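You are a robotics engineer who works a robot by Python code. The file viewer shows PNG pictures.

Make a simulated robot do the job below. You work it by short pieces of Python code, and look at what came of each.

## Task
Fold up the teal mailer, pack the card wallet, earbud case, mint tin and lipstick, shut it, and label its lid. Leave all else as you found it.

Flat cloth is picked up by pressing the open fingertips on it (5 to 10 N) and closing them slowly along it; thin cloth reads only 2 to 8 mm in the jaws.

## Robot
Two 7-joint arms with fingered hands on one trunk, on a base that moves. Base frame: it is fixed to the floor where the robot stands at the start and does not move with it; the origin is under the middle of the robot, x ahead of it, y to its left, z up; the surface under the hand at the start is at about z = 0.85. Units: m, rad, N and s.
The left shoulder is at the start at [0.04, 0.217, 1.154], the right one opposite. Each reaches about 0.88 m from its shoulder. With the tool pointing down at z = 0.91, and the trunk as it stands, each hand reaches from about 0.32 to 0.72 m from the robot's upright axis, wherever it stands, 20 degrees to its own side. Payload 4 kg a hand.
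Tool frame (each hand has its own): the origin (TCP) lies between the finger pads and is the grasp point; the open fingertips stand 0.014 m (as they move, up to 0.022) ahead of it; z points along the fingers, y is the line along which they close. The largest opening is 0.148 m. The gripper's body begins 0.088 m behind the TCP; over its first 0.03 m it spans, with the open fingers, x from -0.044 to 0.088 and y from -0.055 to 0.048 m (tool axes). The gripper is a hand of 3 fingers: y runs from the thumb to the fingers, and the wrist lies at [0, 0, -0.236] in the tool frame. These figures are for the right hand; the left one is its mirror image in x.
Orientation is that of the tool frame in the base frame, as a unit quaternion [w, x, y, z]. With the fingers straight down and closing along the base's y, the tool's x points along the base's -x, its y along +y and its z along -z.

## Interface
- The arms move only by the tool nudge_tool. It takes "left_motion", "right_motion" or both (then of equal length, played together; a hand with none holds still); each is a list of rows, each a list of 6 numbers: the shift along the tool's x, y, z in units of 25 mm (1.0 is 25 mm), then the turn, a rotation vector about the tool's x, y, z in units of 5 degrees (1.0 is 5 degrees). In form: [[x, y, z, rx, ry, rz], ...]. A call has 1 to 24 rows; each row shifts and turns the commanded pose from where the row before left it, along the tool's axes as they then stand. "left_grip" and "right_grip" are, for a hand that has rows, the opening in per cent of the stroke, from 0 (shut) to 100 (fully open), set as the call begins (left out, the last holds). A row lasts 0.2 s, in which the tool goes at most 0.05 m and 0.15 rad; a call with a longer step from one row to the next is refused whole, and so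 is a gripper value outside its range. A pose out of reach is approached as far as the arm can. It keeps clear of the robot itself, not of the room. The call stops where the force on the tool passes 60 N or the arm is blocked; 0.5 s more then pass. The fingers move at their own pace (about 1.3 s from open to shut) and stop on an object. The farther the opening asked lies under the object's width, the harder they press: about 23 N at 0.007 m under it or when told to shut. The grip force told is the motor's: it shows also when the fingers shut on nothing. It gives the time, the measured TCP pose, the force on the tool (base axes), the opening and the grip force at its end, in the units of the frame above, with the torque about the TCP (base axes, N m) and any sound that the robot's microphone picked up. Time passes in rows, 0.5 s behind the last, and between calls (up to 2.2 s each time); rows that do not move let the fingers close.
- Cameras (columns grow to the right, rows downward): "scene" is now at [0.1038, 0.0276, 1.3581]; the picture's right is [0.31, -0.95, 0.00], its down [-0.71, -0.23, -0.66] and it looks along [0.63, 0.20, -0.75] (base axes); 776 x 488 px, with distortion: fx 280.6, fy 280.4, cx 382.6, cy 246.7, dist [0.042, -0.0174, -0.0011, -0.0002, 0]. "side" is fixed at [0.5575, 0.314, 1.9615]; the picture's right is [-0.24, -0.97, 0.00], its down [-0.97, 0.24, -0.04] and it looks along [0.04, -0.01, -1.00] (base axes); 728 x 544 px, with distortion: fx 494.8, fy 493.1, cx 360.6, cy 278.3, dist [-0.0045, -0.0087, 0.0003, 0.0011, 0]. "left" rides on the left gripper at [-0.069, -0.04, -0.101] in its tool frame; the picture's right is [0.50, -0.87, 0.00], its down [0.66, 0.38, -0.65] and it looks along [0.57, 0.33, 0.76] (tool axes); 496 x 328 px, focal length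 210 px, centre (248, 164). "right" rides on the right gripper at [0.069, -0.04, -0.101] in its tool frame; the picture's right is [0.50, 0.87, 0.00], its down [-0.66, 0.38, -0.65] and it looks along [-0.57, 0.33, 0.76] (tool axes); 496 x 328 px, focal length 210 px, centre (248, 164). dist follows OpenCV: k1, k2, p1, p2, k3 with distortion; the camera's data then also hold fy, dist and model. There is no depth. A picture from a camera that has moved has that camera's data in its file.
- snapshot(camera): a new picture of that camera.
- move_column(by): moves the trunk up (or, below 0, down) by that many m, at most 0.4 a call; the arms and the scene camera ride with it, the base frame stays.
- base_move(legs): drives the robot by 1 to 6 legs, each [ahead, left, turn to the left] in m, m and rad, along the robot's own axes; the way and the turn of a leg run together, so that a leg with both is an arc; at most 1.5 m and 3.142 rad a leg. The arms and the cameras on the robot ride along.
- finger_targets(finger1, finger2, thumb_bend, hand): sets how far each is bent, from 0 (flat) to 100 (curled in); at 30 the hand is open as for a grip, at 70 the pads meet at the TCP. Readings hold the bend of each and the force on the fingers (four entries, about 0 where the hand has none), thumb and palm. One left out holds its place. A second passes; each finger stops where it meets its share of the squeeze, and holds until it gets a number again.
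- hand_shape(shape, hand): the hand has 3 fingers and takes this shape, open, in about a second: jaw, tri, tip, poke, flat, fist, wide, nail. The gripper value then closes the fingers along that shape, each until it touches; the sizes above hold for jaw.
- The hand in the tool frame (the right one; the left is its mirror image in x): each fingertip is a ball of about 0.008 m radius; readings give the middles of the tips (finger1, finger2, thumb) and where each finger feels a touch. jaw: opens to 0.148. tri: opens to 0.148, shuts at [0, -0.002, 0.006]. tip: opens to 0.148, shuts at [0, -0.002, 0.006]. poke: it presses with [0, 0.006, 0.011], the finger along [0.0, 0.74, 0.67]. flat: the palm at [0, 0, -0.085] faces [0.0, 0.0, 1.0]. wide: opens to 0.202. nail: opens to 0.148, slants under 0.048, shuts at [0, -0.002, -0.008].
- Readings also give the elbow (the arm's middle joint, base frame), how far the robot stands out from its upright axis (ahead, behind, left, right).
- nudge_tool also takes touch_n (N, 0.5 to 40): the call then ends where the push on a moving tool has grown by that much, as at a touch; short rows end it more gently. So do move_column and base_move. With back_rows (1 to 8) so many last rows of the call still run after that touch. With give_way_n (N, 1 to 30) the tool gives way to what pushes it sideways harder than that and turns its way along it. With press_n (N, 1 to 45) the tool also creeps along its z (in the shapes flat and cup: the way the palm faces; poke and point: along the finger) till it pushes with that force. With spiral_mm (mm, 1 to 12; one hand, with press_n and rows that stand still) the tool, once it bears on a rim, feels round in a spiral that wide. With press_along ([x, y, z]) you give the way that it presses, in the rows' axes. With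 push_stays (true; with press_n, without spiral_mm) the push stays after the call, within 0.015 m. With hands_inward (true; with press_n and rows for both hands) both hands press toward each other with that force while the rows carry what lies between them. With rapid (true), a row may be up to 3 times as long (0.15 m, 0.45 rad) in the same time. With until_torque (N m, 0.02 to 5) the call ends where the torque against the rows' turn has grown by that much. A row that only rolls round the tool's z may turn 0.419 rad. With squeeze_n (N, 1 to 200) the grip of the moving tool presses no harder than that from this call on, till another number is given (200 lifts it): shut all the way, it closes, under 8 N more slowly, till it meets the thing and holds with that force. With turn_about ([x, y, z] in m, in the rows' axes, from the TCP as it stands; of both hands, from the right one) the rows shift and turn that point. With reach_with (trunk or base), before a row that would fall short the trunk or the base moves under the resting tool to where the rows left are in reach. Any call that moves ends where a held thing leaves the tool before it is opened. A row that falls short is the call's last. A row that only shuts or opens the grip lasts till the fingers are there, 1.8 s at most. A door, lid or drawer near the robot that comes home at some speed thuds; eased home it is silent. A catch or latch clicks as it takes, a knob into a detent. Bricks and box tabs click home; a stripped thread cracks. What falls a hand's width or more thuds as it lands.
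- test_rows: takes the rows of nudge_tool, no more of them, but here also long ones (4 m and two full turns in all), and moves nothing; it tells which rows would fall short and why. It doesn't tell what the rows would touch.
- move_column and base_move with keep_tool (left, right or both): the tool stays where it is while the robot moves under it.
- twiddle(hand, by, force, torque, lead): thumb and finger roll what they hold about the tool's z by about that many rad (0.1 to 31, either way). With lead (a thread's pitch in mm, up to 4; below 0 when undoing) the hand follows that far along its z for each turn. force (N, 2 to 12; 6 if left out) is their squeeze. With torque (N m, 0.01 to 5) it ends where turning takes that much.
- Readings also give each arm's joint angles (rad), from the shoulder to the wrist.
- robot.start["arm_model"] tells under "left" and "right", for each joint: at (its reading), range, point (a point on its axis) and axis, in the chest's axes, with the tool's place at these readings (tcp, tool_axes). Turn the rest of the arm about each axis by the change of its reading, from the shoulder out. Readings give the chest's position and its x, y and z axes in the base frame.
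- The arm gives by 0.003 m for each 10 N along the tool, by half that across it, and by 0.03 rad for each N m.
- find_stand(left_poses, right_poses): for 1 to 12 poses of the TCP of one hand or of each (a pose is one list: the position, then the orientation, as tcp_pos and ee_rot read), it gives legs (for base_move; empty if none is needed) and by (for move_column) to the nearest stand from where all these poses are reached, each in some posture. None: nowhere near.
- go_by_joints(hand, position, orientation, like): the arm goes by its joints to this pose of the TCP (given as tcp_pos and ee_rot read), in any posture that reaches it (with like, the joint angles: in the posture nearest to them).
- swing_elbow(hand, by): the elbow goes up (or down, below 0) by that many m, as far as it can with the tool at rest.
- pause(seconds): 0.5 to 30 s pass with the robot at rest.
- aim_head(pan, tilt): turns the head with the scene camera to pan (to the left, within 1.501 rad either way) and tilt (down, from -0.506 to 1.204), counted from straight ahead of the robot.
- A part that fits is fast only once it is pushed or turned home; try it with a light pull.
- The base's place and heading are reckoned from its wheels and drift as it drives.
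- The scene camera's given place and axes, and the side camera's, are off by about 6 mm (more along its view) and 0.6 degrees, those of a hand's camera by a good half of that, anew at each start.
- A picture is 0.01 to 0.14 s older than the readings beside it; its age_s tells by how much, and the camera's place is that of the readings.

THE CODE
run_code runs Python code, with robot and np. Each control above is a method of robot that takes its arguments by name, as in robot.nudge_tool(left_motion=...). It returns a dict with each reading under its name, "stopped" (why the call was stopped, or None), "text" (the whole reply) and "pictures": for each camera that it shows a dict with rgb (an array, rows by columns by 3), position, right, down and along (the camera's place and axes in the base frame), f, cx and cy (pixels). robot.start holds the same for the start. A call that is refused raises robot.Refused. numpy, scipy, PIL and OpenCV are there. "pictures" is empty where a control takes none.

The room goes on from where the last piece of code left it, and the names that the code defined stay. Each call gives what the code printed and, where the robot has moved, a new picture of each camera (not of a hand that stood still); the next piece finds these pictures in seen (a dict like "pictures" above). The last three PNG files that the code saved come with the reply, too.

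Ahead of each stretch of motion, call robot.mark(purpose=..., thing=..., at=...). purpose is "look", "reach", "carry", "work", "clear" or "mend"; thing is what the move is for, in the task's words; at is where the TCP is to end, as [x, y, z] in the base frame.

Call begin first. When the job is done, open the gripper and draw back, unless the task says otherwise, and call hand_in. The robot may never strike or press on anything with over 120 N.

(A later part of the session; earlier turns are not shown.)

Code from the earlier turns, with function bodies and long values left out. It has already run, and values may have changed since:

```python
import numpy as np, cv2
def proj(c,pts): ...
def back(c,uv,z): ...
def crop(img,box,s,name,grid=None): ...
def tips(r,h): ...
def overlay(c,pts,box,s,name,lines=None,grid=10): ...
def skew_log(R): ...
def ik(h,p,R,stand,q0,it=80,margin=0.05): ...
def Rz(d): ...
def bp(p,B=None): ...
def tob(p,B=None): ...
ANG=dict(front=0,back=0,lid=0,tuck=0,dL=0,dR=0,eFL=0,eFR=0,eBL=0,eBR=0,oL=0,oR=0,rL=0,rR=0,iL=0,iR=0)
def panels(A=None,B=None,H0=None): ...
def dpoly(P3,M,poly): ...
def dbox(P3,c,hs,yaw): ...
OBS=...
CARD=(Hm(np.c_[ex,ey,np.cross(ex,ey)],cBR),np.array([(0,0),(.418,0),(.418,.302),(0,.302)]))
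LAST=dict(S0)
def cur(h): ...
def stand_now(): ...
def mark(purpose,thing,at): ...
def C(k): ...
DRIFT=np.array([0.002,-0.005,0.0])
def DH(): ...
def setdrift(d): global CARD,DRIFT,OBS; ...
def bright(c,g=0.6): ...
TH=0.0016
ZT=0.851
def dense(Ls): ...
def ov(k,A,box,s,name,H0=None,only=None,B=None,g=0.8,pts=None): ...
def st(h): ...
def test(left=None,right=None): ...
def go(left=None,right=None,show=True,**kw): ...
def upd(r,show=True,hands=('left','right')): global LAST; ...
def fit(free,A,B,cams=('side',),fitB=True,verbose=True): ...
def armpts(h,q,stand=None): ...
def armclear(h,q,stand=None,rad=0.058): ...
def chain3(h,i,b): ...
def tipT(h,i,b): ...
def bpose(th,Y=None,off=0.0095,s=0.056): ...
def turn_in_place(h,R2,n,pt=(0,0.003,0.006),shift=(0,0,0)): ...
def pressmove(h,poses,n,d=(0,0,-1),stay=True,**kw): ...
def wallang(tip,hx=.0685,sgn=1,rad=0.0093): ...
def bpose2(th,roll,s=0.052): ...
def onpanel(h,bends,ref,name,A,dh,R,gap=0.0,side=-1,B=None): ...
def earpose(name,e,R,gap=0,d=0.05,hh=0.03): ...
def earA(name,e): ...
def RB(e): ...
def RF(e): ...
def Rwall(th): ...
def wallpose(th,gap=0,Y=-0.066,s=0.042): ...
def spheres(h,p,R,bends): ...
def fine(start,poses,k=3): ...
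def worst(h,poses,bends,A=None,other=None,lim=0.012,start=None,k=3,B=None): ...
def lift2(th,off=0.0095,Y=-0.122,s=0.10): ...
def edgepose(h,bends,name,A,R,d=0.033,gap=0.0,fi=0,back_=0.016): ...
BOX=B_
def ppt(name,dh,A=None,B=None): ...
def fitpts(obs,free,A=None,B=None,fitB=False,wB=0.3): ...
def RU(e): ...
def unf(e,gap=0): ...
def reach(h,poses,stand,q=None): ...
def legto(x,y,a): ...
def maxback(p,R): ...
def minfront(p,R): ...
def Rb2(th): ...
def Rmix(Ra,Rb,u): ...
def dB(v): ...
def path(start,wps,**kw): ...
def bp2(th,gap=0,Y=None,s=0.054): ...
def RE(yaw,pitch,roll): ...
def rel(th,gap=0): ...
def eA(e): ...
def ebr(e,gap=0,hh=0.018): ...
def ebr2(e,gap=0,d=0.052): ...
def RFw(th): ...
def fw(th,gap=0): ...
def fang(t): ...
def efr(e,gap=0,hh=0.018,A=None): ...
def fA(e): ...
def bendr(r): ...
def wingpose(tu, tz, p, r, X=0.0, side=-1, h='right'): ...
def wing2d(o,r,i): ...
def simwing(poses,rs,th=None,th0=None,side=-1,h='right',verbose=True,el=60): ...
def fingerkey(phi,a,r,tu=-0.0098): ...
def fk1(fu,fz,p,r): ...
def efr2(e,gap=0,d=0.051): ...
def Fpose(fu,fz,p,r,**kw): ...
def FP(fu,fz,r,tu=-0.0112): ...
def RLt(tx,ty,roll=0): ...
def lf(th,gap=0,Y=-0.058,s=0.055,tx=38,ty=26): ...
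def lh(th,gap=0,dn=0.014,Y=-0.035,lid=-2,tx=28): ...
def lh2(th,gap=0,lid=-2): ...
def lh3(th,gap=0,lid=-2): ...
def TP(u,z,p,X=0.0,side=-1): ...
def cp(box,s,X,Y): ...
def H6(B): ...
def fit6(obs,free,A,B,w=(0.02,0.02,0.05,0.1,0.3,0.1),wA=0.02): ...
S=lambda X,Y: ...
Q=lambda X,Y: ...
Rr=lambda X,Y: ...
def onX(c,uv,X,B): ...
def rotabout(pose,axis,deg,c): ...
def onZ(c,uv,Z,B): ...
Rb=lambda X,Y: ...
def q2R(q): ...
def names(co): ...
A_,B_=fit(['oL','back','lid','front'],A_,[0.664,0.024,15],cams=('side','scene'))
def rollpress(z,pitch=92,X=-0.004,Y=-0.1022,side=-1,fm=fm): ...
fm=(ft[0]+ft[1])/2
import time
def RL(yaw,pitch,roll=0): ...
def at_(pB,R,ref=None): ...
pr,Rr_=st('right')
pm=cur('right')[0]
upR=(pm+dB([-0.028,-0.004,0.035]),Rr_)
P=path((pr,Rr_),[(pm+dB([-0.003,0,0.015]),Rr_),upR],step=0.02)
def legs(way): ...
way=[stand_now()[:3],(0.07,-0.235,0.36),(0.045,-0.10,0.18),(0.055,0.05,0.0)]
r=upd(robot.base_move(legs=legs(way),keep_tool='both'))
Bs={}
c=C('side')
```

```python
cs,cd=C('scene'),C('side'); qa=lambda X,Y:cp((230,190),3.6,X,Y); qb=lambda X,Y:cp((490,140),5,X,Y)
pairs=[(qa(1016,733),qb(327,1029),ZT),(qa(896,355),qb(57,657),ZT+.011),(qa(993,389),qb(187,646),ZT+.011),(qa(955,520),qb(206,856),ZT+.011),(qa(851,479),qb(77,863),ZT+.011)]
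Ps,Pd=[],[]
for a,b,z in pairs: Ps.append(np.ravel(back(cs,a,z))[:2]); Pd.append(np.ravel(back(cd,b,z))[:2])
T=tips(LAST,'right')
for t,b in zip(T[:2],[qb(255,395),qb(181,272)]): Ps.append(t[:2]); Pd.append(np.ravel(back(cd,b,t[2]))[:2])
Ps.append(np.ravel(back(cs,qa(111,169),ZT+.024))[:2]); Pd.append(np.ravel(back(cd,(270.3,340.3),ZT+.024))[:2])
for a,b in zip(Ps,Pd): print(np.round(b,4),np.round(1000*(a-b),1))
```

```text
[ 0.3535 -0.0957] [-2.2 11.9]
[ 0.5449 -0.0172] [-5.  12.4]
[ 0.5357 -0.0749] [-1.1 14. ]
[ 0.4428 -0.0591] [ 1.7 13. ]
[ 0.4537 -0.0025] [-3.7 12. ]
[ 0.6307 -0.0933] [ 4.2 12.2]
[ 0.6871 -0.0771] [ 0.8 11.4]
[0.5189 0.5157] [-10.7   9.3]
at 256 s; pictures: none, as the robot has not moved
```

```python
setdrift((0.002,0.0075,0.2))
A_,B_=fit([],A_,[0.662,0.038,15.1],cams=('side','scene','right'))
BOX[:]=B_; ANG.update(A_)
ov('scene',A_,(350,110,570,290),5,'a.png',B=B_)
ov('right',A_,(130,0,496,328),2.8,'b.png',B=B_)
ov('left',A_,(0,0,400,220),2.6,'c.png',B=B_)
print(LAST['text'])
```

```text
box [ 0.6622  0.0397 15.2138] {'front': 86.0, 'back': 87.0, 'lid': 2.0, 'tuck': 0.0, 'dL': 0.0, 'dR': 0.0, 'eFL': 0.0, 'eFR': 90.0, 'eBL': 0.0, 'eBR': 90.0, 'oL': 0.0, 'oR': 90.0, 'rL': 0.0, 'rR': 90.0, 'iL': 0.0, 'iR': 90.0}
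t: 255.9
left_tcp_pos: [0.6283, 0.159, 1.1412]
left_ee_rot: [-0.026, 0.71, -0.68, 0.182]
left_contact_force: [-0.1, 0.1, -1.0]
left_wrist_torque: [-0.01, 0.03, 0.0]
left_finger_gap: 0.0956
left_finger_force: 0.0
left_shape: jaw
left_bend: [44.0, 44.0, 44.0]
left_finger forces: [0.0, 0.0, 0.0, 0.1, 0.0, 0.1]
left_fingertips: [[-0.0485, 0.0279, 0.0063], [0.0481, 0.0271, 0.0056], [0.0001, -0.0565, 0.0065]]
left_joint angles: [1.745, 0.489, -1.234, 1.567, -2.262, 2.032, 0.442]
left_elbow: [0.4148, 0.4233, 1.2476]
right_tcp_pos: [0.6648, -0.089, 0.9683]
right_ee_rot: [0.002, -0.134, 0.991, -0.018]
right_contact_force: [0.4, 0.3, -0.5]
right_wrist_torque: [0.0, 0.03, 0.02]
right_finger_gap: 0.0475
right_finger_force: 0.0
right_shape: jaw
right_bend: [57.0, 57.0, 57.0]
right_finger forces: [0.1, 0.0, 0.0, 0.1, 0.0, 0.1]
right_fingertips: [[0.0267, 0.0158, 0.0054], [-0.0285, 0.0166, 0.0057], [0.0001, -0.0322, 0.0061]]
right_joint angles: [1.943, 0.272, -2.269, 1.197, -1.435, 1.436, 1.602]
right_elbow: [0.4367, -0.2295, 1.2949]
trunk travel left (down, up): [-0.352, 0.154]
robot x, y, heading: [0.0507, 0.0537, 0.011]
stands out: [0.666, 0.276, 0.439, 0.374]
chest position: [0.0577, 0.0546, 1.1804]
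chest axes: [[0.9999, 0.0162, -0.0055], [-0.0162, 0.9999, 0.0], [0.0055, 0.0001, 1.0]]
head pan, tilt: [0.314, 0.841]
at 256 s; pictures: a.png, b.png, c.png
```

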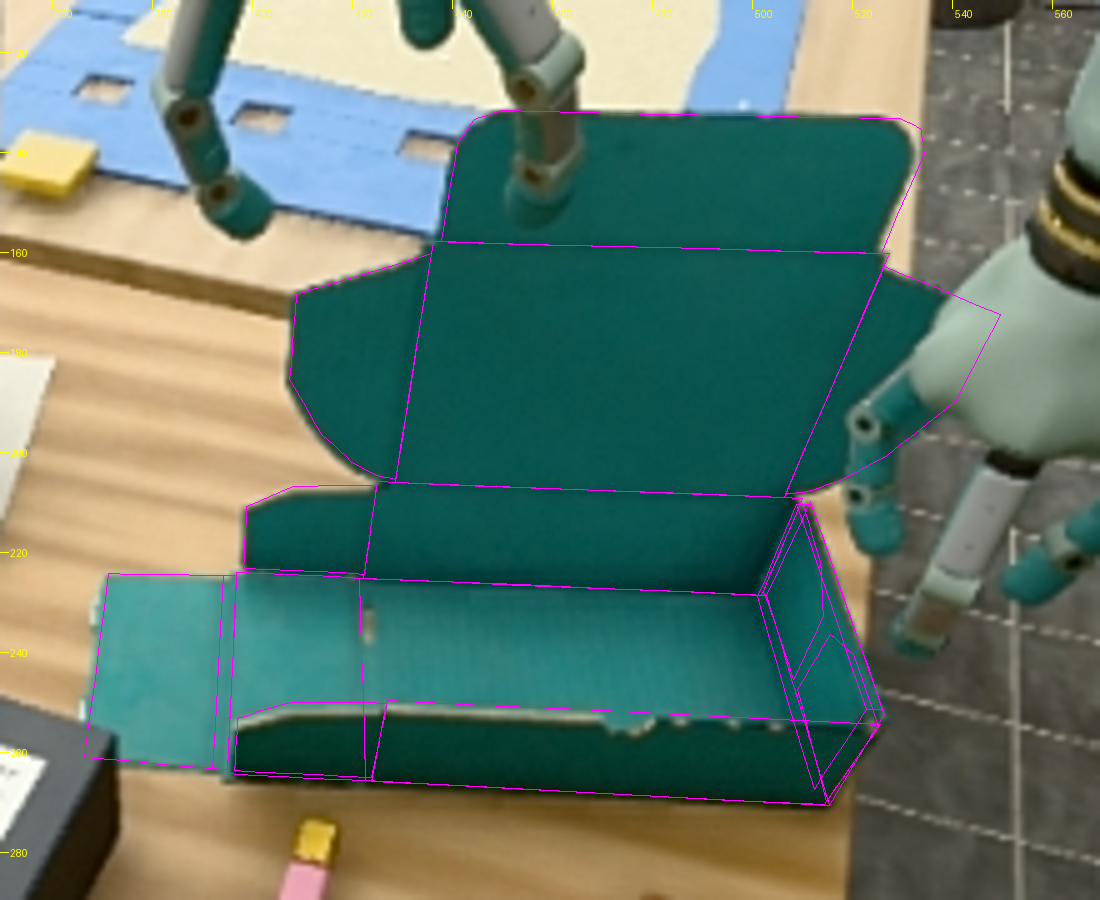

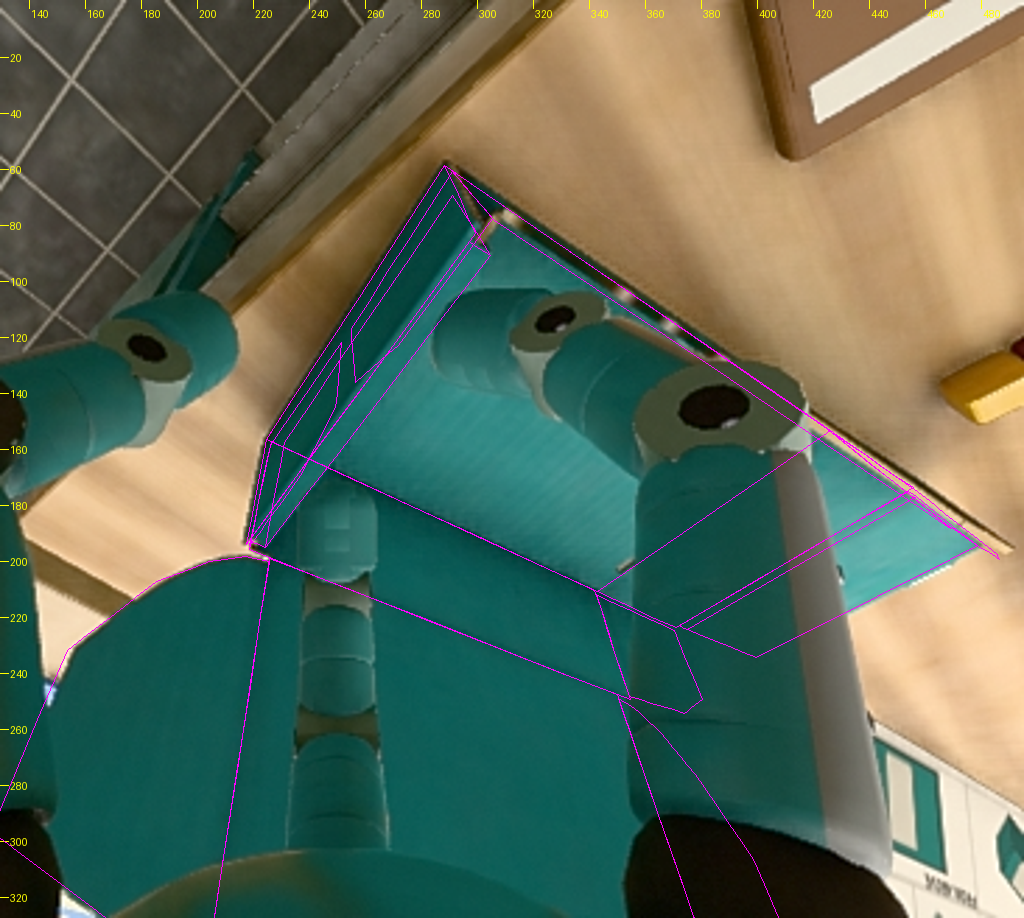

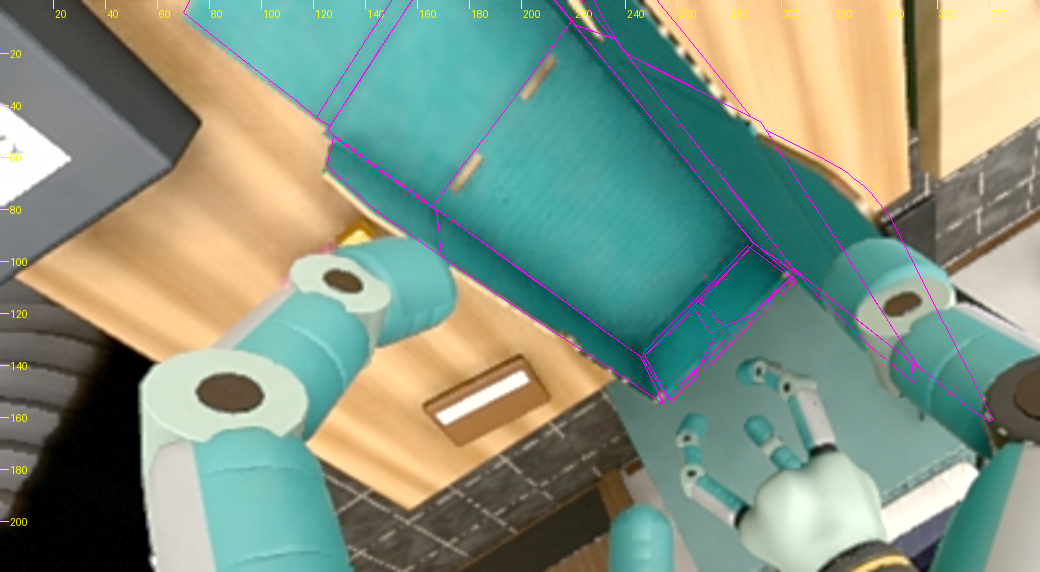

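```python
A_.update(front=84,back=87); ANG.update(A_)
BK=[bendr(0.011)]*3; print(BK)
S0L,N0L=spheres('left',np.zeros(3),np.eye(3),BK); isf=np.array([x[0] in 'tf' for x in N0L]); refL=np.mean([tipT('left',i,BK[0]) for i in range(3)],0)
def earpose(name,e,R,d=0.046,hh=0.032,gap=0,A=None):
    s=1 if name=='eFL' else -1
    M,poly=panels({**(A or {}),name:e})[name]; n=-M[:3,2]; pc=M[:3,3]+M[:3,:2]@np.array([d,s*hh])
    Sx=S0L[isf,:3]@R.T; rad=S0L[isf,3]; p=pc+n*0.035-R@refL
    for it in range(12):
        dd=dpoly(Sx+p,M,poly)-rad-TH/2; m=dd.min()-gap
        if abs(m)<2e-4: break
        p=p-n*np.clip(m,-0.02,0.02)
    i=dd.argmin(); loc=M[:3,:3].T@(Sx[i]+p-M[:3,3])
    return (p,R),loc,N0L[isf][i]
def minclear(pose,A,skip,S0=None,N0=None):
    S0=S0L if S0 is None else S0; N0=N0L if N0 is None else N0
    X=pose[0]+S0[:,:3]@pose[1].T; o={}
    for n,(M,poly) in panels(A).items():
        if n in skip or n in('oR','rR','iR','eFR','eBR','dR'): continue
        d=dpoly(X,M,poly)-S0[:,3]-TH/2; o[n]=d.min()
    for n in('printer','label','lipstick','table'): o[n]=(dbox(X,*OBS[n])-S0[:,3]).min()
    o['card']=(dpoly(X,*CARD)-S0[:,3]-0.002).min()
    k=min(o,key=o.get); return o[k],k
t0=time.time()
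for name,es in (('eBL',(0,45,90,130,160)),('eFL',(0,45,90,130,160))):
    for e in es:
        res=[]
        for yaw in range(-30,61,15):
            for pitch in (25,35,45,55,65):
                for roll in (-180,-150,-120):
                    ps,loc,who=earpose(name,e,RL(yaw,pitch,roll),d=0.05 if e>100 else 0.046,A={'eBL':85} if name=='eFL' else None)
                    m,k=minclear(ps,{'eBL':85,name:e} if name=='eFL' else {name:e},[name])
                    if m>0.006 and 0.036<loc[0]<0.068: res.append((yaw,pitch,roll,round(m*1000),who))
        print(name,e,len(res))
        for roll in (-180,-150,-120):
            print('   ',roll,' | '.join('%d:'%y+','.join('%d(%d%s)'%(r[1],r[3],r[4][0]) for r in res if r[0]==y and r[2]==roll) for y in range(-30,61,15)))
print(time.time()-t0)
```

```text
[67.89473684210526, 67.89473684210526, 67.89473684210526]
eBL 0 16
    -180 -30: | -15: | 0: | 15:65(7f) | 30:55(12f) | 45:45(12f) | 60:25(13f),35(9f)
    -150 -30: | -15: | 0:45(11f) | 15:35(12f) | 30: | 45: | 60:
    -120 -30: | -15: | 0:45(9f),55(7f),65(7f) | 15:35(9f),45(10f),55(10f) | 30:35(9f),45(9f) | 45:35(8f) | 60:
eBL 45 35
    -180 -30:55(7t) | -15:45(15t),55(11t) | 0:25(18t),35(19t),45(17t),55(13t) | 15:25(18f),35(19f),45(17f),55(11f),65(7f) | 30: | 45: | 60:
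    -150 -30: | -15:45(7t) | 0:25(7t),35(13t),45(10t) | 15:25(7t),35(13t),45(15f) | 30:35(13f),45(17f) | 45:45(17f),55(11f) | 60:45(16f),55(13f)
    -120 -30: | -15: | 0:35(10t),45(6t) | 15:35(10f),45(10f) | 30:35(10f),45(12f) | 45:35(10f),45(13f) | 60:35(9f),45(12f)
eBL 90 39
    -180 -30: | -15:35(20t),45(9t) | 0:25(19t),35(20t),45(9t) | 15:25(15t),35(20t),45(15t) | 30:35(20t),45(21t),55(10t) | 45:35(8t),45(18t),55(22t) | 60:45(14f),55(22f),65(21f)
    -150 -30: | -15: | 0:25(9t) | 15:25(9t),35(13t) | 30:35(15t),45(9t) | 45:35(11t),45(18t) | 60:45(8t),55(12f)
    -120 -30: | -15: | 0:35(8t) | 15:35(11t),45(13t) | 30:35(11t),45(17t),55(16t),65(8f) | 45:35(11t),45(17t),55(19t),65(7f) | 60:45(17f),55(19f)
eBL 130 20
    -180 -30: | -15: | 0: | 15:25(8t) | 30:35(13t) | 45:45(14t) | 60:45(10t),55(21t)
    -150 -30: | -15: | 0: | 15:25(7t) | 30:35(15t),45(7t) | 45:45(13t) | 60:55(14t)
    -120 -30: | -15: | 0: | 15:35(10t),45(8f) | 30:35(11t),45(15t),55(11t) | 45:45(17t),55(19t),65(9t) | 60:45(9t),55(19t)
eBL 160 8
    -180 -30: | -15: | 0: | 15: | 30: | 45:35(10t) | 60:45(17t)
    -150 -30: | -15: | 0: | 15: | 30: | 45:35(11t) | 60:45(15t)
    -120 -30: | -15: | 0: | 15: | 30: | 45:35(11t),45(8f) | 60:45(12t),55(9t)
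eFL 0 8
    -180 -30: | -15: | 0: | 15: | 30:65(9f) | 45: | 60:
    -150 -30: | -15: | 0: | 15:65(6f) | 30: | 45:65(9f) | 60:65(9f)
    -120 -30: | -15: | 0: | 15: | 30: | 45:55(7f) | 60:45(10f),55(8f),65(6f)
eFL 45 43
    -180 -30: | -15:25(14f),35(15f),45(15f),55(15f),65(17f) | 0:55(7t),65(14f) | 15:55(11t),65(21f) | 30:55(15t),65(22f) | 45:55(16t),65(22f) | 60:55(7t),65(17f)
    -150 -30:55(18f),65(19f) | -15:45(17f),55(18f) | 0:45(8f) | 15:65(9f) | 30:65(15t) | 45:55(17t),65(20f) | 60:45(6t),55(19t),65(20f)
    -120 -30:35(10f),45(14f),55(17f),65(18f) | -15:35(10f),45(16f),55(17f),65(19f) | 0:45(7f),55(18f),65(19f) | 15:55(8f),65(12f) | 30: | 45:65(12f) | 60:45(7t),55(15t)
eFL 90 46
    -180 -30:65(8t) | -15:25(7t) | 0:25(15t),35(16t),45(11t) | 15:35(9t),45(20t),55(19t),65(10t) | 30:45(15t),55(18t),65(18t) | 45:45(7t),55(7t),65(6f) | 60:
    -150 -30: | -15: | 0:25(10t),35(11t),45(12t),55(12t),65(11t) | 15:35(9t),45(16t),55(17t),65(17t) | 30:45(14t),55(20t),65(21f) | 45:45(13t),55(21t),65(21f) | 60:35(9t),45(13t),55(15f),65(16f)
    -120 -30:55(7f),65(8f) | -15: | 0:25(7t),35(7t) | 15:35(10t),45(12t),55(10t),65(7t) | 30:45(15t),55(15t) | 45:45(12t) | 60:65(23f)
eFL 130 12
    -180 -30: | -15: | 0: | 15: | 30: | 45: | 60:
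    -150 -30:45(6t),55(11t),65(16t) | -15:65(9t) | 0: | 15: | 30: | 45: | 60:
    -120 -30: | -15:35(11t),45(11t),55(11t),65(11t) | 0:35(8t),45(12t),55(16t) | 15:65(10f) | 30: | 45: | 60:
eFL 160 23
    -180 -30:55(12t),65(13t) | -15: | 0: | 15: | 30: | 45: | 60:65(6f)
    -150 -30:35(9t),45(8t),55(16t),65(14t) | -15:45(15t),55(15t),65(14f) | 0:55(6f),65(8f) | 15: | 30: | 45: | 60:
    -120 -30: | -15:35(6t),45(7t),65(9f) | 0:55(8f),65(10f) | 15:45(8f),55(10f),65(9f) | 30:45(9f),55(8f),65(6f) | 45: | 60:
4.133232831954956
at 256 s; pictures: none, as the robot has not moved
```

```python
def eb(e,gap=0,hh=0.033):
    R=RL(np.interp(e,[0,45,90,130,160],[15,20,28,39,50]),np.interp(e,[0,90,160],[41,44,42]),-120)
    return earpose('eBL',e,R,d=np.interp(e,[0,90,130],[0.046,0.046,0.05]),hh=hh,gap=gap)
def ef(e,gap=0,hh=0.033,eb_=85):
    R=RL(np.interp(e,[0,45,90,130,160],[0,0,8,0,-2]),np.interp(e,[0,90,160],[52,50,56]),-120)
    return earpose('eFL',e,R,d=np.interp(e,[0,45,90,130],[0.04,0.044,0.043,0.048]),hh=hh,gap=gap,A={'eBL':eb_})
stand=stand_now()
for f,name in ((eb,'eBL'),(ef,'eFL')):
    q=np.array([1.0,0.5,-0.75,1.0,-1.9,1.6,-2.7])
    for e in (0,20,45,70,90,110,130,145,160):
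        ps,loc,who=f(e); A={'eBL':85,name:e}; m,k=minclear(ps,A,[name]); q,err=ik('left',*ps,stand,q,it=150)
        print(name,e,np.round(tob(ps[0]+ps[1]@refL)[0],3),np.round(loc[:2],3),who,k,round(m*1000),'ik',round(err*1000),np.round(q,2),armclear('left',q,stand)[1])
```

```text
eBL 0 [0.105 0.15  0.032] [ 0.053 -0.061] f2 dL 14 ik 0 [ 0.93  0.51 -0.68  1.17 -2.09  1.34 -2.22] {'table': 96, 'printer': 57, 'label': 68, 'card': 44}
eBL 20 [0.08  0.157 0.033] [ 0.058 -0.055] f2 dL 9 ik 0 [ 0.86  0.57 -0.67  1.36 -2.15  1.32 -2.06] {'table': 85, 'printer': 57, 'label': 68, 'card': 72}
eBL 45 [0.053 0.153 0.035] [ 0.058 -0.049] f2 iL 16 ik 0 [ 0.8   0.61 -0.68  1.54 -2.25  1.31 -1.86] {'table': 78, 'printer': 52, 'label': 61, 'card': 104}
eBL 70 [0.034 0.138 0.036] [ 0.051 -0.037] t2 oL 17 ik 0 [ 0.77  0.6  -0.7   1.68 -2.4   1.32 -1.64] {'table': 71, 'printer': 41, 'label': 50, 'card': 132}
eBL 90 [0.024 0.122 0.036] [ 0.053 -0.037] t2 oL 18 ik 0 [ 0.77  0.57 -0.72  1.74 -2.53  1.35 -1.5 ] {'table': 65, 'printer': 32, 'label': 40, 'card': 150}
eBL 110 [0.02  0.103 0.036] [ 0.057 -0.037] t2 oL 18 ik 0 [ 0.76  0.52 -0.74  1.8  -2.69  1.38 -1.33] {'table': 55, 'printer': 16, 'label': 24, 'card': 171}
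eBL 130 [0.024 0.082 0.036] [ 0.04  -0.037] t0 oL 17 ik 0 [ 0.8   0.49 -0.84  1.8  -2.81  1.36 -1.13] {'table': 58, 'printer': 14, 'label': 17, 'card': 187}
eBL 145 [0.03  0.072 0.036] [ 0.041 -0.037] t0 back 17 ik 0 [ 1.06  0.57 -1.27  1.79 -2.81  1.17 -0.64] {'table': 125, 'printer': 58, 'label': 58, 'card': 196}
eBL 160 [0.038 0.063 0.035] [ 0.042 -0.037] t0 back 10 ik 3 [ 1.48  0.51 -1.88  1.76 -2.81  0.94  0.01] {'table': 142, 'printer': 74, 'label': 83, 'card': 206}
eFL 0 [-0.115  0.144  0.029] [0.044 0.062] f0 printer -14 ik 0 [ 0.76  0.72 -0.81  2.01 -2.29  1.55 -1.83] {'table': 88, 'printer': 56, 'label': 62, 'card': 207}
eFL 20 [-0.092  0.156  0.031] [0.053 0.056] f0 printer -11 ik 0 [ 0.77  0.73 -0.79  1.93 -2.23  1.54 -1.92] {'table': 94, 'printer': 64, 'label': 70, 'card': 187}
eFL 45 [-0.06   0.154  0.035] [0.06  0.049] f0 printer 16 ik 0 [ 0.83  0.7  -0.8   1.8  -2.19  1.54 -2.01] {'table': 96, 'printer': 68, 'label': 75, 'card': 160}
eFL 70 [-0.037  0.135  0.037] [0.059 0.042] f0 oL 20 ik 0 [ 0.85  0.64 -0.8   1.74 -2.25  1.52 -1.94] {'table': 91, 'printer': 61, 'label': 68, 'card': 151}
eFL 90 [-0.029  0.12   0.038] [0.034 0.038] t2 eBL 10 ik 0 [ 0.85  0.61 -0.8   1.74 -2.31  1.5  -1.85] {'table': 86, 'printer': 53, 'label': 61, 'card': 154}
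eFL 110 [-0.024  0.105  0.039] [0.039 0.038] t2 eBL 2 ik 0 [ 0.92  0.56 -0.85  1.65 -2.28  1.54 -1.94] {'table': 95, 'printer': 55, 'label': 62, 'card': 145}
eFL 130 [-0.023  0.088  0.039] [0.044 0.037] t2 eBL 16 ik 0 [ 0.98  0.51 -0.9   1.57 -2.26  1.57 -2.02] {'table': 105, 'printer': 56, 'label': 62, 'card': 144}
eFL 145 [-0.028  0.077  0.038] [0.031 0.067] f2 front 12 ik 0 [ 1.    0.48 -0.93  1.57 -2.28  1.59 -2.01] {'table': 108, 'printer': 55, 'label': 61, 'card': 153}
eFL 160 [-0.033  0.068  0.038] [0.035 0.067] f2 front 8 ik 0 [ 1.02  0.46 -0.95  1.56 -2.29  1.61 -2.  ] {'table': 111, 'printer': 54, 'label': 60, 'card': 162}
at 256 s; pictures: none, as the robot has not moved
```

```python
import itertools
def dp_ear(name,es,yaws,pitches,rolls,ds,hh=0.027,Aother={}):
    grid=list(itertools.product(yaws,pitches,rolls)); Cst=np.zeros((len(es),len(grid))); info={}
    for i,e in enumerate(es):
        for j,g in enumerate(grid):
            best=None
            for d in ds:
                ps,loc,who=earpose(name,e,RL(*g),d=d,hh=hh,A=Aother); m,k=minclear(ps,{**Aother,name:e},[name])
                cst=max(0,0.011-m)*1000+3*max(0,0.004-m)*1000+max(0,abs(loc[1])-0.045)*250+max(0,0.04-loc[0])*500+max(0,loc[0]-0.06)*600
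                if best is None or cst<best[0]: best=(cst,d,np.round(loc[:2],3),who,k,round(m*1000))
            Cst[i,j]=best[0]; info[i,j]=best
    G_=np.array(grid,float); D=np.linalg.norm(G_[:,None]-G_[None],axis=2)**2/120
    V=Cst[0].copy(); bk=[]
    for i in range(1,len(es)):
        T_=V[:,None]+D; bk.append(T_.argmin(0)); V=T_.min(0)+Cst[i]
    j=V.argmin(); js=[j]
    for b in bk[::-1]: j=b[j]; js.append(j)
    out=[]
    for i,j in enumerate(js[::-1]): print(name,es[i],grid[j],info[i,j]); out.append((es[i],*grid[j],info[i,j][1]))
    return np.array(out,float)
t0=time.time()
KF_=dp_ear('eFL',[0,30,60,90,115,140,160],range(-30,21,10),(35,45,55,65),(-150,-135,-120,-105),(0.036,0.048),Aother={'eBL':85})
KB_=dp_ear('eBL',[0,30,60,90,115,140,160],range(0,61,10),(30,38,46),(-150,-135,-120),(0.038,0.048))
print(time.time()-t0)
```

```text
eFL 0 (-20, 55, -105) (np.float64(12.679056067304527), 0.048, array([0.036, 0.062]), np.str_('f0'), 'lipstick', 4)
eFL 30 (-10, 55, -105) (np.float64(2.4395076837592753), 0.048, array([0.052, 0.055]), np.str_('f0'), 'oL', 11)
eFL 60 (-20, 45, -105) (np.float64(0.6225854313086608), 0.048, array([0.06 , 0.047]), np.str_('f0'), 'oL', 13)
eFL 90 (-20, 45, -105) (np.float64(0.6225854313086608), 0.036, array([0.054, 0.047]), np.str_('f0'), 'oL', 14)
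eFL 115 (-30, 45, -120) (0, 0.036, array([0.046, 0.03 ]), np.str_('t0'), 'eBL', 13)
eFL 140 (-30, 55, -135) (0, 0.048, array([0.043, 0.033]), np.str_('t2'), 'eBL', 11)
eFL 160 (-30, 55, -135) (np.float64(0.17513789818263473), 0.048, array([0.046, 0.033]), np.str_('t2'), 'front', 11)
eBL 0 (0, 46, -150) (np.float64(2.74064065866423), 0.048, array([ 0.051, -0.056]), np.str_('f2'), 'table', 12)
eBL 30 (0, 46, -150) (0, 0.048, array([ 0.049, -0.041]), np.str_('f2'), 'oL', 11)
eBL 60 (10, 38, -150) (np.float64(0.3156887406162087), 0.048, array([ 0.049, -0.035]), np.str_('t2'), 'rL', 11)
eBL 90 (20, 38, -150) (0, 0.048, array([ 0.052, -0.035]), np.str_('t2'), 'oL', 11)
eBL 115 (30, 38, -150) (0, 0.048, array([ 0.054, -0.035]), np.str_('t2'), 'oL', 12)
eBL 140 (40, 38, -150) (0, 0.048, array([ 0.055, -0.035]), np.str_('t2'), 'base', 11)
eBL 160 (50, 38, -150) (np.float64(1.78353411871034), 0.048, array([ 0.037, -0.027]), np.str_('t0'), 'base', 10)
8.854251861572266
at 256 s; pictures: none, as the robot has not moved
```

```python
res=[]
for yaw in range(-40,31,10):
  for pitch in (35,42,50,58,66):
    for roll in (-150,-135,-120,-105,-90):
      for d,hh in ((0.046,0.036),(0.056,0.036),(0.056,0.028),(0.066,0.03),(0.066,0.038)):
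        ps,loc,who=earpose('eFL',0,RL(yaw,pitch,roll),d=d,hh=hh,gap=0.003); m,k=minclear(ps,{'eBL':85},['eFL'])
        if m>0.009 and loc[0]>0.04 and loc[0]<0.068: res.append((round(m*1000),k,yaw,pitch,roll,d,hh,np.round(loc,3).tolist(),str(who)))
res.sort(reverse=True)
for x in res[:25]: print(x)
print(tob(np.array([OBS['lipstick'][0]+[0.035,0,0]])), tob(np.array([OBS['printer'][0]+[0.052,-0.064,0.037]])))
c=C('side'); crop(bright(c,0.8)['rgb'],(340,220,480,400),5,'a.png',10)
c=C('scene'); 
for uv,z in ((qa(650,303),0.018),(qa(676,305),0.018),(qa(516,241),0.072),(qa(343,187),0.072),(qa(440,385),0.072)): w=np.ravel(back(c,uv,ZT+z)); print(np.round(w,3),np.round(tob(w),3))
```

```text
(19, 'printer', -30, 66, -105, 0.066, 0.038, [0.045, 0.065, -0.011], 'f0')
(18, 'printer', -10, 66, -90, 0.066, 0.038, [0.047, 0.067, -0.009], 'f0')
(17, 'printer', -10, 58, -90, 0.056, 0.036, [0.042, 0.067, -0.011], 'f0')
(15, 'table', -30, 66, -105, 0.066, 0.03, [0.044, 0.064, -0.013], 'f0')
(15, 'printer', -40, 66, -120, 0.066, 0.038, [0.043, 0.068, -0.01], 'f0')
(14, 'printer', -10, 66, -90, 0.066, 0.03, [0.047, 0.066, -0.011], 'f0')
(14, 'printer', -20, 58, -105, 0.056, 0.036, [0.041, 0.064, -0.012], 'f0')
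(14, 'printer', -40, 58, -120, 0.066, 0.038, [0.047, 0.068, -0.009], 'f0')
(14, 'lipstick', -40, 50, -120, 0.056, 0.036, [0.04, 0.066, -0.012], 'f0')
(13, 'printer', -20, 66, -90, 0.066, 0.038, [0.045, 0.067, -0.01], 'f0')
(13, 'printer', -20, 58, -105, 0.066, 0.038, [0.051, 0.066, -0.008], 'f0')
(13, 'printer', -40, 50, -120, 0.066, 0.038, [0.05, 0.068, -0.007], 'f0')
(12, 'printer', -10, 58, -90, 0.066, 0.038, [0.054, 0.06, -0.011], 'f0')
(12, 'printer', -20, 66, -105, 0.066, 0.038, [0.048, 0.065, -0.011], 'f0')
(12, 'printer', -30, 58, -105, 0.066, 0.038, [0.048, 0.066, -0.009], 'f0')
(12, 'printer', -40, 66, -105, 0.066, 0.038, [0.043, 0.065, -0.012], 'f0')
(12, 'printer', -40, 66, -120, 0.066, 0.03, [0.043, 0.067, -0.011], 'f0')
(11, 'printer', -10, 58, -90, 0.056, 0.028, [0.043, 0.066, -0.012], 'f0')
(11, 'printer', -30, 50, -105, 0.056, 0.036, [0.042, 0.064, -0.012], 'f0')
(11, 'lipstick', 30, 58, -135, 0.046, 0.036, [0.065, 0.056, -0.009], 'f0')
(10, 'printer', -40, 58, -120, 0.066, 0.03, [0.047, 0.067, -0.01], 'f0')
(10, 'lipstick', 30, 66, -135, 0.046, 0.036, [0.062, 0.056, -0.01], 'f0')
(10, 'lipstick', 20, 66, -150, 0.046, 0.036, [0.065, 0.053, -0.011], 'f0')
(10, 'lipstick', 20, 58, -150, 0.046, 0.036, [0.068, 0.051, -0.011], 'f0')
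(10, 'lipstick', 10, 66, -150, 0.046, 0.036, [0.064, 0.058, -0.009], 'f0')
[[-0.1036  0.1246  0.009 ]] [[-0.0991  0.2155  0.073 ]]
[0.524 0.145 0.869] [[-0.106  0.138  0.018]]
[0.528 0.129 0.869] [[-0.106  0.122  0.018]]
[0.503 0.225 0.923] [[-0.105  0.221  0.072]]
[0.508 0.341 0.923] [[-0.069  0.331  0.072]]
[0.399 0.229 0.923] [[-0.205  0.252  0.072]]
at 256 s; pictures: a.png
```

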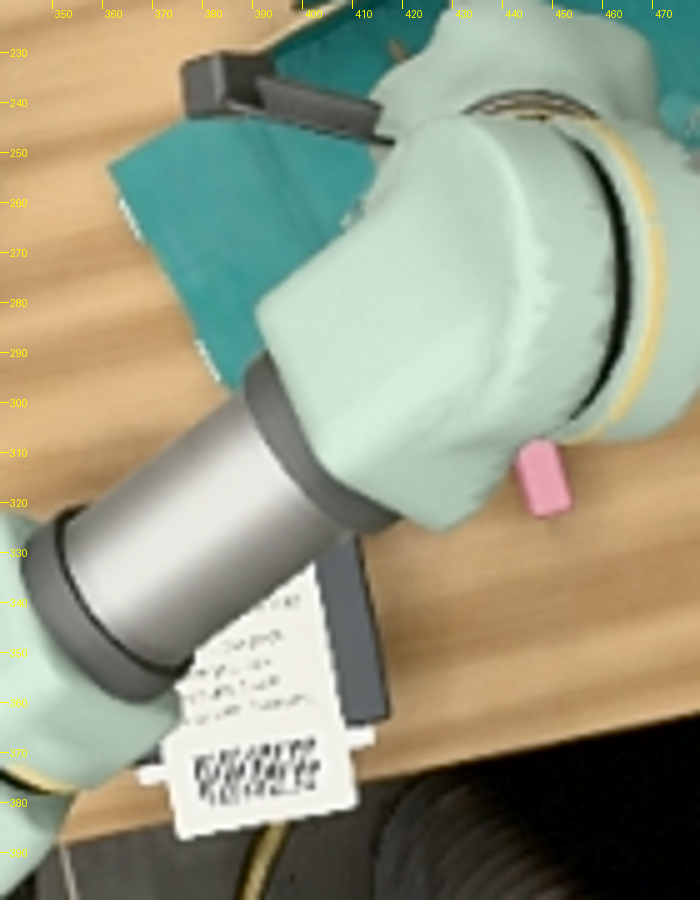

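```python
KB_=np.array([[0,0,46,-150,.048,.028],[30,2,45,-150,.048,.028],[60,10,39,-150,.048,.028],[90,20,38,-150,.048,.028],[115,30,38,-150,.048,.028],[140,40,39,-150,.048,.029],[160,50,40,-150,.048,.03]])
KF_=np.array([[0,-10,58,-92,.06,.036],[30,-13,55,-100,.051,.031],[60,-19,47,-105,.045,.028],[90,-23,45,-110,.038,.028],[115,-28,48,-120,.038,.028],[140,-30,54,-132,.046,.028],[160,-30,55,-135,.048,.028]])
def ek(name,e,gap=0,dz=0,A=None):
    K=KB_ if name=='eBL' else KF_; v=[np.interp(e,K[:,0],K[:,j]) for j in range(1,6)]
    ps=earpose(name,e,RL(*v[:3]),d=v[3],hh=v[4],gap=gap,A=A)[0]; return ps[0]+[0,0,dz],ps[1]
pl,Rl=st('left'); e0=ek('eBL',0,gap=0.010)
print(np.degrees(np.linalg.norm(skew_log(e0[1]@Rl.T))),np.round(tob(e0[0]),3))
wl=[(bp([0.01,0.19,0.245]),Rmix(Rl,e0[1],0.35)),(bp([0.06,0.225,0.16]),Rmix(Rl,e0[1],0.75)),(e0[0]+dB([0.0,0.05,0.03]),e0[1]),e0]
PL=path((pl,Rl),wl,step=0.04,rstep=0.135)
pr,Rr_=st('right'); eR=rollpress(0.0705,fm=fm,Y=-0.1035,X=-0.003)
PR=path((pr,Rr_),[rollpress(0.085,fm=fm,Y=-0.1035,X=-0.006),eR],step=0.015)
print(len(PL),len(PR)); print(worst('left',PL,BK,lim=0.015)); print(worst('left',PL[:5],[44]*3,lim=0.02)); print(worst('right',PR,[57]*3,lim=0.008)); print(test(left=PL,right=PR))
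q=np.array(LAST['left_joint angles'])
for ps in PL[1::3]+[PL[-1]]+[ek('eBL',e) for e in (0,45,90,130,160)]:
    q,err=ik('left',*ps,stand_now(),q); print(round(err*1000),np.round(q,2),armclear('left',q))
```

```text
105.1930412166735 [[0.104 0.157 0.031]]
18 4
{'palm-card': (-13, 15), 'wrist-card': (3, 16), 'f2-eBL': (10, 17), 'f0-card': (11, 14), 't1-table': (12, 17), 'f1-table': (13, 17), 'f1-eBL': (14, 17)}
{}
{'t1-rR': (2, 3), 't0-rR': (2, 3), 't1-oR': (3, 3), 't0-oR': (3, 3), 't1-iR': (3, 3), 't0-iR': (3, 3), 't0-eFR': (5, 3), 't1-eBR': (7, 3)}
True
0 [ 1.69  0.57 -1.22  1.63 -2.24  1.95  0.31] (array([0.405, 0.447, 1.233]), {'table': 311, 'printer': 254, 'label': 247, 'card': 302})
0 [ 1.58  0.74 -1.16  1.74 -2.16  1.76 -0.02] (array([0.375, 0.497, 1.198]), {'table': 288, 'printer': 244, 'label': 238, 'card': 275})
0 [ 1.45  0.85 -1.12  1.72 -2.02  1.57 -0.46] (array([0.347, 0.528, 1.165]), {'table': 257, 'printer': 239, 'label': 233, 'card': 234})
0 [ 1.34  0.86 -1.12  1.54 -1.84  1.43 -1.03] (array([0.34 , 0.532, 1.138]), {'table': 230, 'printer': 218, 'label': 220, 'card': 170})
0 [ 1.26  0.74 -1.14  1.21 -1.69  1.4  -1.7 ] (array([0.363, 0.499, 1.106]), {'table': 198, 'printer': 167, 'label': 178, 'card': 81})
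0 [ 1.22  0.54 -1.17  0.85 -1.63  1.41 -2.14] (array([0.399, 0.435, 1.081]), {'table': 151, 'printer': 107, 'label': 118, 'card': 13})
0 [ 1.21  0.5  -1.17  0.84 -1.63  1.38 -2.12] (array([0.404, 0.423, 1.076]), {'table': 143, 'printer': 96, 'label': 107, 'card': 9})
0 [ 1.19  0.54 -1.17  0.95 -1.65  1.35 -2.04] (array([0.395, 0.437, 1.072]), {'table': 144, 'printer': 94, 'label': 106, 'card': 20})
0 [ 1.05  0.69 -1.1   1.34 -1.69  1.13 -1.67] (array([0.352, 0.485, 1.047]), {'table': 134, 'printer': 75, 'label': 90, 'card': 69})
0 [ 0.95  0.74 -1.1   1.67 -2.05  0.86 -0.98] (array([0.328, 0.499, 1.026]), {'table': 118, 'printer': 48, 'label': 52, 'card': 125})
0 [ 0.92  0.63 -1.11  1.8  -2.66  1.02 -0.38] (array([0.344, 0.465, 1.006]), {'table': 98, 'printer': 38, 'label': 39, 'card': 173})
10 [ 1.42  0.54 -1.8   1.74 -2.81  0.93  0.46] (array([0.411, 0.434, 1.127]), {'table': 137, 'printer': 68, 'label': 76, 'card': 198})
at 256 s; pictures: scene, side
```

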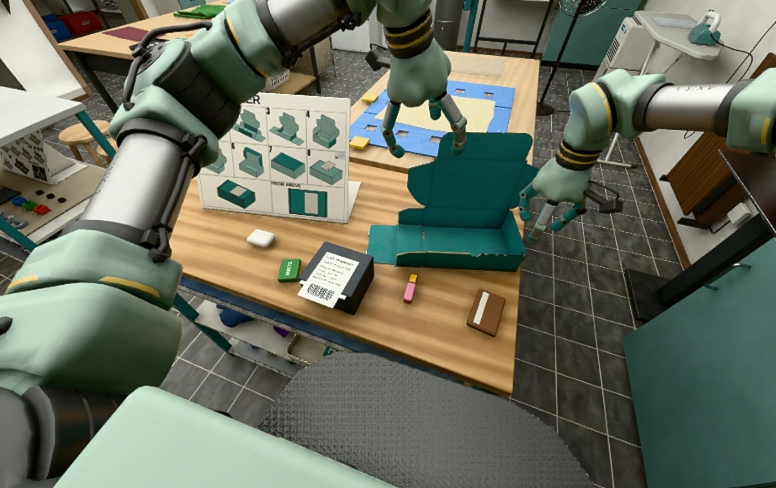

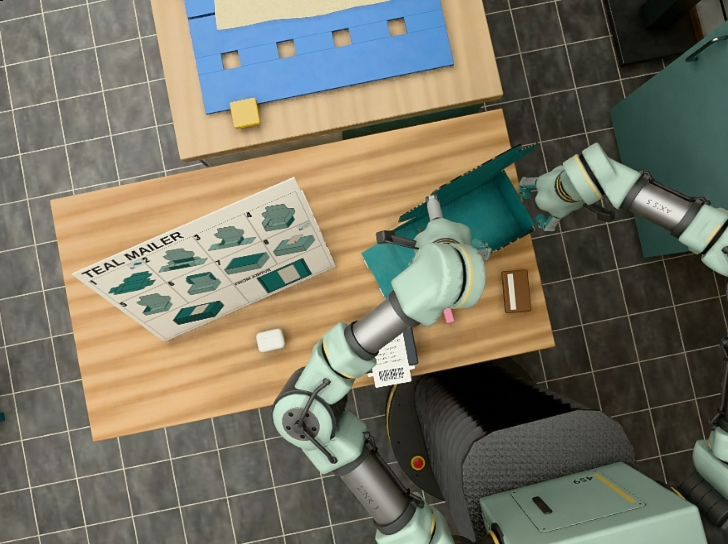

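```python
M_,pl_=CARD; cw=M_[:3,3]+pl_@M_[:3,:2].T; print(np.round(cw,3)); print(np.round(tob(cw),3))
overlay(bright(C('scene'),0.9),None,(190,80,420,250),4.5,'a.png',dense([np.r_[cw,cw[:1]]]),grid=20)
overlay(bright(C('side'),0.9),None,(60,160,400,360),3,'b.png',dense([np.r_[cw,cw[:1]]]),grid=20)
res=[]
for yaw in range(0,61,10):
  for pitch in (30,38,46,54,62):
    for roll in (-180,-165,-150,-135,-120,-105):
      for d,hh in ((0.046,0.03),(0.056,0.03)):
        ps,loc,who=earpose('eBL',0,RL(yaw,pitch,roll),d=d,hh=hh,gap=0.006); m,k=minclear(ps,{},['eBL'])
        X=ps[0]+dB([0,0.025,0.01])+S0L[:,:3]@ps[1].T; mc=(dpoly(X,*CARD)-S0L[:,3]-0.002).min()
        if m>0.008 and loc[0]>0.04 and loc[0]<0.075: res.append((round(mc*1000),round(m*1000),k,yaw,pitch,roll,d,np.round(loc,3).tolist(),str(who)))
res.sort(reverse=True)
for x in res[:30]: print(x)
```

```text
[[0.645 0.351 0.851]
 [0.571 0.762 0.851]
 [0.719 0.789 1.113]
 [0.793 0.377 1.113]]
[[0.065 0.305 0.   ]
 [0.102 0.721 0.   ]
 [0.251 0.708 0.262]
 [0.214 0.291 0.262]]
(35, 8, 'table', 50, 38, -120, 0.056, [0.045, -0.069, -0.013], 'f2')
(32, 9, 'dL', 40, 62, -165, 0.056, [0.075, -0.055, -0.008], 'f1')
(32, 8, 'dL', 50, 46, -105, 0.056, [0.04, -0.071, -0.012], 'f2')
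(31, 12, 'dL', 30, 62, -180, 0.046, [0.064, -0.06, -0.012], 'f1')
(30, 12, 'dL', 40, 62, -180, 0.056, [0.064, -0.06, -0.012], 'f1')
(30, 11, 'dL', 50, 46, -165, 0.046, [0.066, -0.051, -0.017], 'f1')
(30, 10, 'table', 40, 38, -135, 0.056, [0.052, -0.069, -0.01], 'f2')
(30, 10, 'dL', 50, 54, -165, 0.056, [0.07, -0.054, -0.014], 'f1')
(30, 10, 'dL', 30, 62, -105, 0.056, [0.047, -0.07, -0.011], 'f2')
(29, 12, 'dL', 40, 54, -105, 0.056, [0.044, -0.074, -0.008], 'f2')
(29, 11, 'dL', 40, 46, -120, 0.056, [0.047, -0.072, -0.01], 'f2')
(29, 10, 'dL', 20, 62, -105, 0.046, [0.044, -0.07, -0.012], 'f2')
(29, 10, 'dL', 20, 62, -165, 0.046, [0.075, -0.046, -0.013], 'f1')
(28, 10, 'dL', 40, 54, -165, 0.046, [0.071, -0.054, -0.014], 'f1')
(27, 14, 'dL', 20, 62, -180, 0.046, [0.07, -0.055, -0.013], 'f1')
(27, 12, 'dL', 40, 54, -180, 0.046, [0.061, -0.059, -0.014], 'f1')
(27, 9, 'dL', 20, 62, -120, 0.056, [0.049, -0.068, -0.012], 'f2')
(26, 11, 'dL', 30, 54, -105, 0.046, [0.042, -0.074, -0.008], 'f2')
(26, 10, 'dL', 30, 54, -120, 0.056, [0.049, -0.067, -0.013], 'f2')
(25, 12, 'dL', 30, 46, -135, 0.056, [0.053, -0.064, -0.014], 'f2')
(24, 16, 'dL', 30, 62, -180, 0.056, [0.071, -0.055, -0.012], 'f1')
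(24, 12, 'dL', 10, 62, -165, 0.056, [0.075, -0.033, -0.012], 'f1')
(24, 9, 'dL', 20, 62, -105, 0.056, [0.054, -0.064, -0.013], 'f2')
(23, 17, 'dL', 10, 62, -180, 0.046, [0.073, -0.05, -0.013], 'f1')
(23, 10, 'dL', 30, 46, -120, 0.046, [0.043, -0.072, -0.011], 'f2')
(22, 12, 'dL', 0, 62, -120, 0.046, [0.049, -0.068, -0.012], 'f2')
(22, 9, 'dL', 20, 54, -135, 0.056, [0.052, -0.064, -0.014], 'f2')
(21, 18, 'table', 0, 62, -180, 0.046, [0.075, -0.045, -0.013], 'f1')
(21, 15, 'table', 40, 54, -180, 0.056, [0.067, -0.053, -0.014], 'f1')
(21, 15, 'dL', 10, 62, -120, 0.056, [0.054, -0.068, -0.01], 'f2')
at 256 s; pictures: a.png, b.png
```

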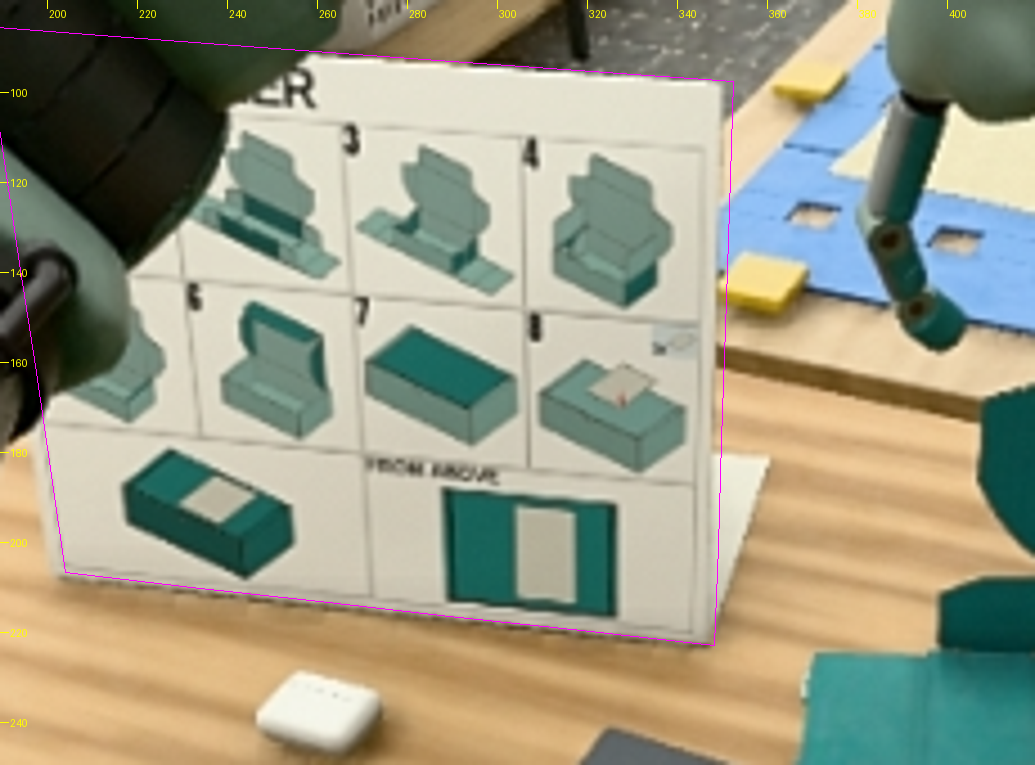

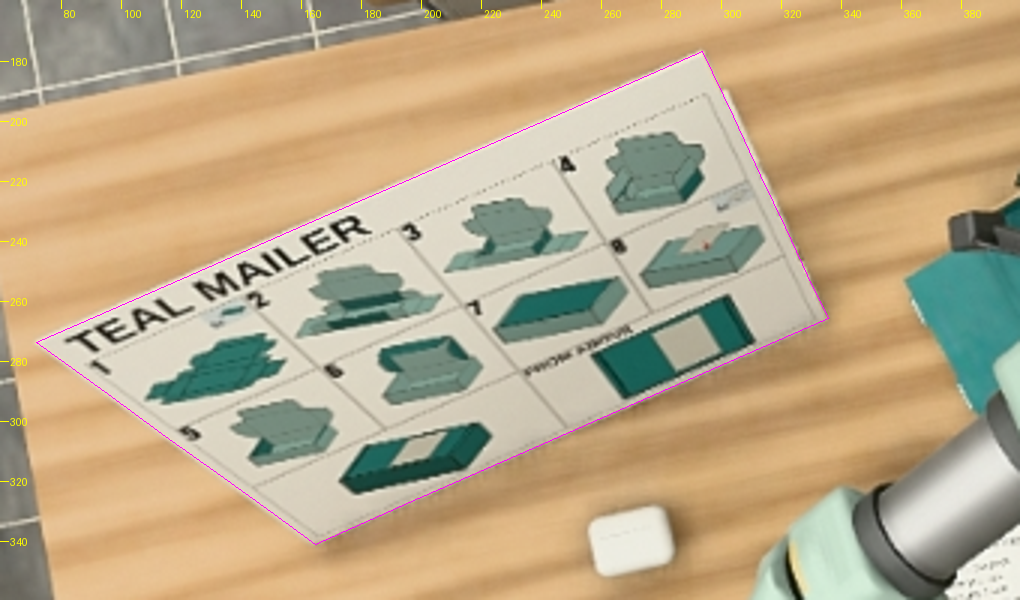

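```python
KB_=np.array([[0,22,48,-141,.054,.03],[30,18,46,-146,.051,.028],[60,17,41,-150,.049,.028],[90,22,39,-150,.048,.028],[115,30,39,-150,.048,.028],[140,39,41,-150,.048,.029],[160,47,43,-150,.048,.03]])
pl,Rl=st('left'); e0=ek('eBL',0,gap=0.009)
wl=[(bp([0.0,0.175,0.235]),Rmix(Rl,e0[1],0.4)),(bp([0.04,0.205,0.14]),Rmix(Rl,e0[1],0.8)),(e0[0]+dB([-0.012,0.036,0.04]),e0[1]),(e0[0]+dB([-0.001,0.014,0.012]),e0[1]),e0]
PL=path((pl,Rl),wl,step=0.035,rstep=0.135)
print(len(PL),np.round(tob(e0[0]),3)); print(worst('left',PL,BK,lim=0.025)); print(worst('left',PL[:5],[44]*3,lim=0.02))
es=[0,8,18,30,42,54,66,78,90,102,114,126,136,146,153,158]
SW=[ek('eBL',e) for e in es]
for e,ps in zip(es,SW):
    v=[np.interp(e,KB_[:,0],KB_[:,j]) for j in range(1,6)]; _,loc,who=earpose('eBL',e,ps[1],d=v[3],hh=v[4])
    print(e,np.round(tob(ps[0])[0],3),np.round(loc[:2],3),who,minclear(ps,{'eBL':e},['eBL']))
print(test(left=PL,right=PR)); print(test(left=PL[1::3]+[PL[-1]]+SW))
```

```text
17 [[0.105 0.162 0.033]]
{'f2-eBL': (9, 16), 'f2-dL': (11, 16), 'f1-eBL': (11, 16), 't1-table': (14, 16), 'f1-table': (15, 16), 't2-eBL': (19, 15), 't1-eBL': (20, 15), 'f1-iL': (20, 16), 'f1-rL': (21, 16), 'f1-oL': (21, 16), 't0-table': (22, 16)}
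{}
0 [0.093 0.162 0.033] [ 0.052 -0.058] f2 (np.float64(0.011064440399158687), 'dL')
8 [0.085 0.164 0.033] [ 0.054 -0.057] f2 (np.float64(0.013635606972534228), 'oL')
18 [0.074 0.165 0.033] [ 0.056 -0.057] f2 (np.float64(0.01215057665699971), 'oL')
30 [0.061 0.163 0.033] [ 0.054 -0.049] f2 (np.float64(0.012042853445592057), 'oL')
42 [0.049 0.158 0.033] [ 0.056 -0.049] f2 (np.float64(0.01250498713789658), 'oL')
54 [0.04  0.152 0.034] [ 0.048 -0.035] t2 (np.float64(0.012879445400485997), 'oL')
66 [0.032 0.145 0.034] [ 0.049 -0.035] t2 (np.float64(0.013081108327590959), 'oL')
78 [0.025 0.136 0.034] [ 0.05  -0.036] t2 (np.float64(0.013201182777770989), 'oL')
90 [0.02  0.126 0.035] [ 0.051 -0.036] t2 (np.float64(0.013077131045296005), 'oL')
102 [0.018 0.115 0.035] [ 0.052 -0.036] t2 (np.float64(0.013204088147814427), 'oL')
114 [0.018 0.104 0.035] [ 0.053 -0.036] t2 (np.float64(0.013199976885519379), 'oL')
126 [0.02  0.092 0.035] [ 0.054 -0.036] t2 (np.float64(0.013881106888920133), 'base')
136 [0.024 0.084 0.035] [ 0.055 -0.036] t2 (np.float64(0.014290610021179092), 'base')
146 [0.029 0.076 0.036] [ 0.055 -0.037] t2 (np.float64(0.011570920053366579), 'dL')
153 [0.033 0.071 0.036] [ 0.056 -0.037] t2 (np.float64(0.008528106904758552), 'dL')
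158 [0.037 0.068 0.036] [ 0.038 -0.03 ] t0 (np.float64(0.006096853162707654), 'dL')
True
True
at 256 s; pictures: scene, side
```

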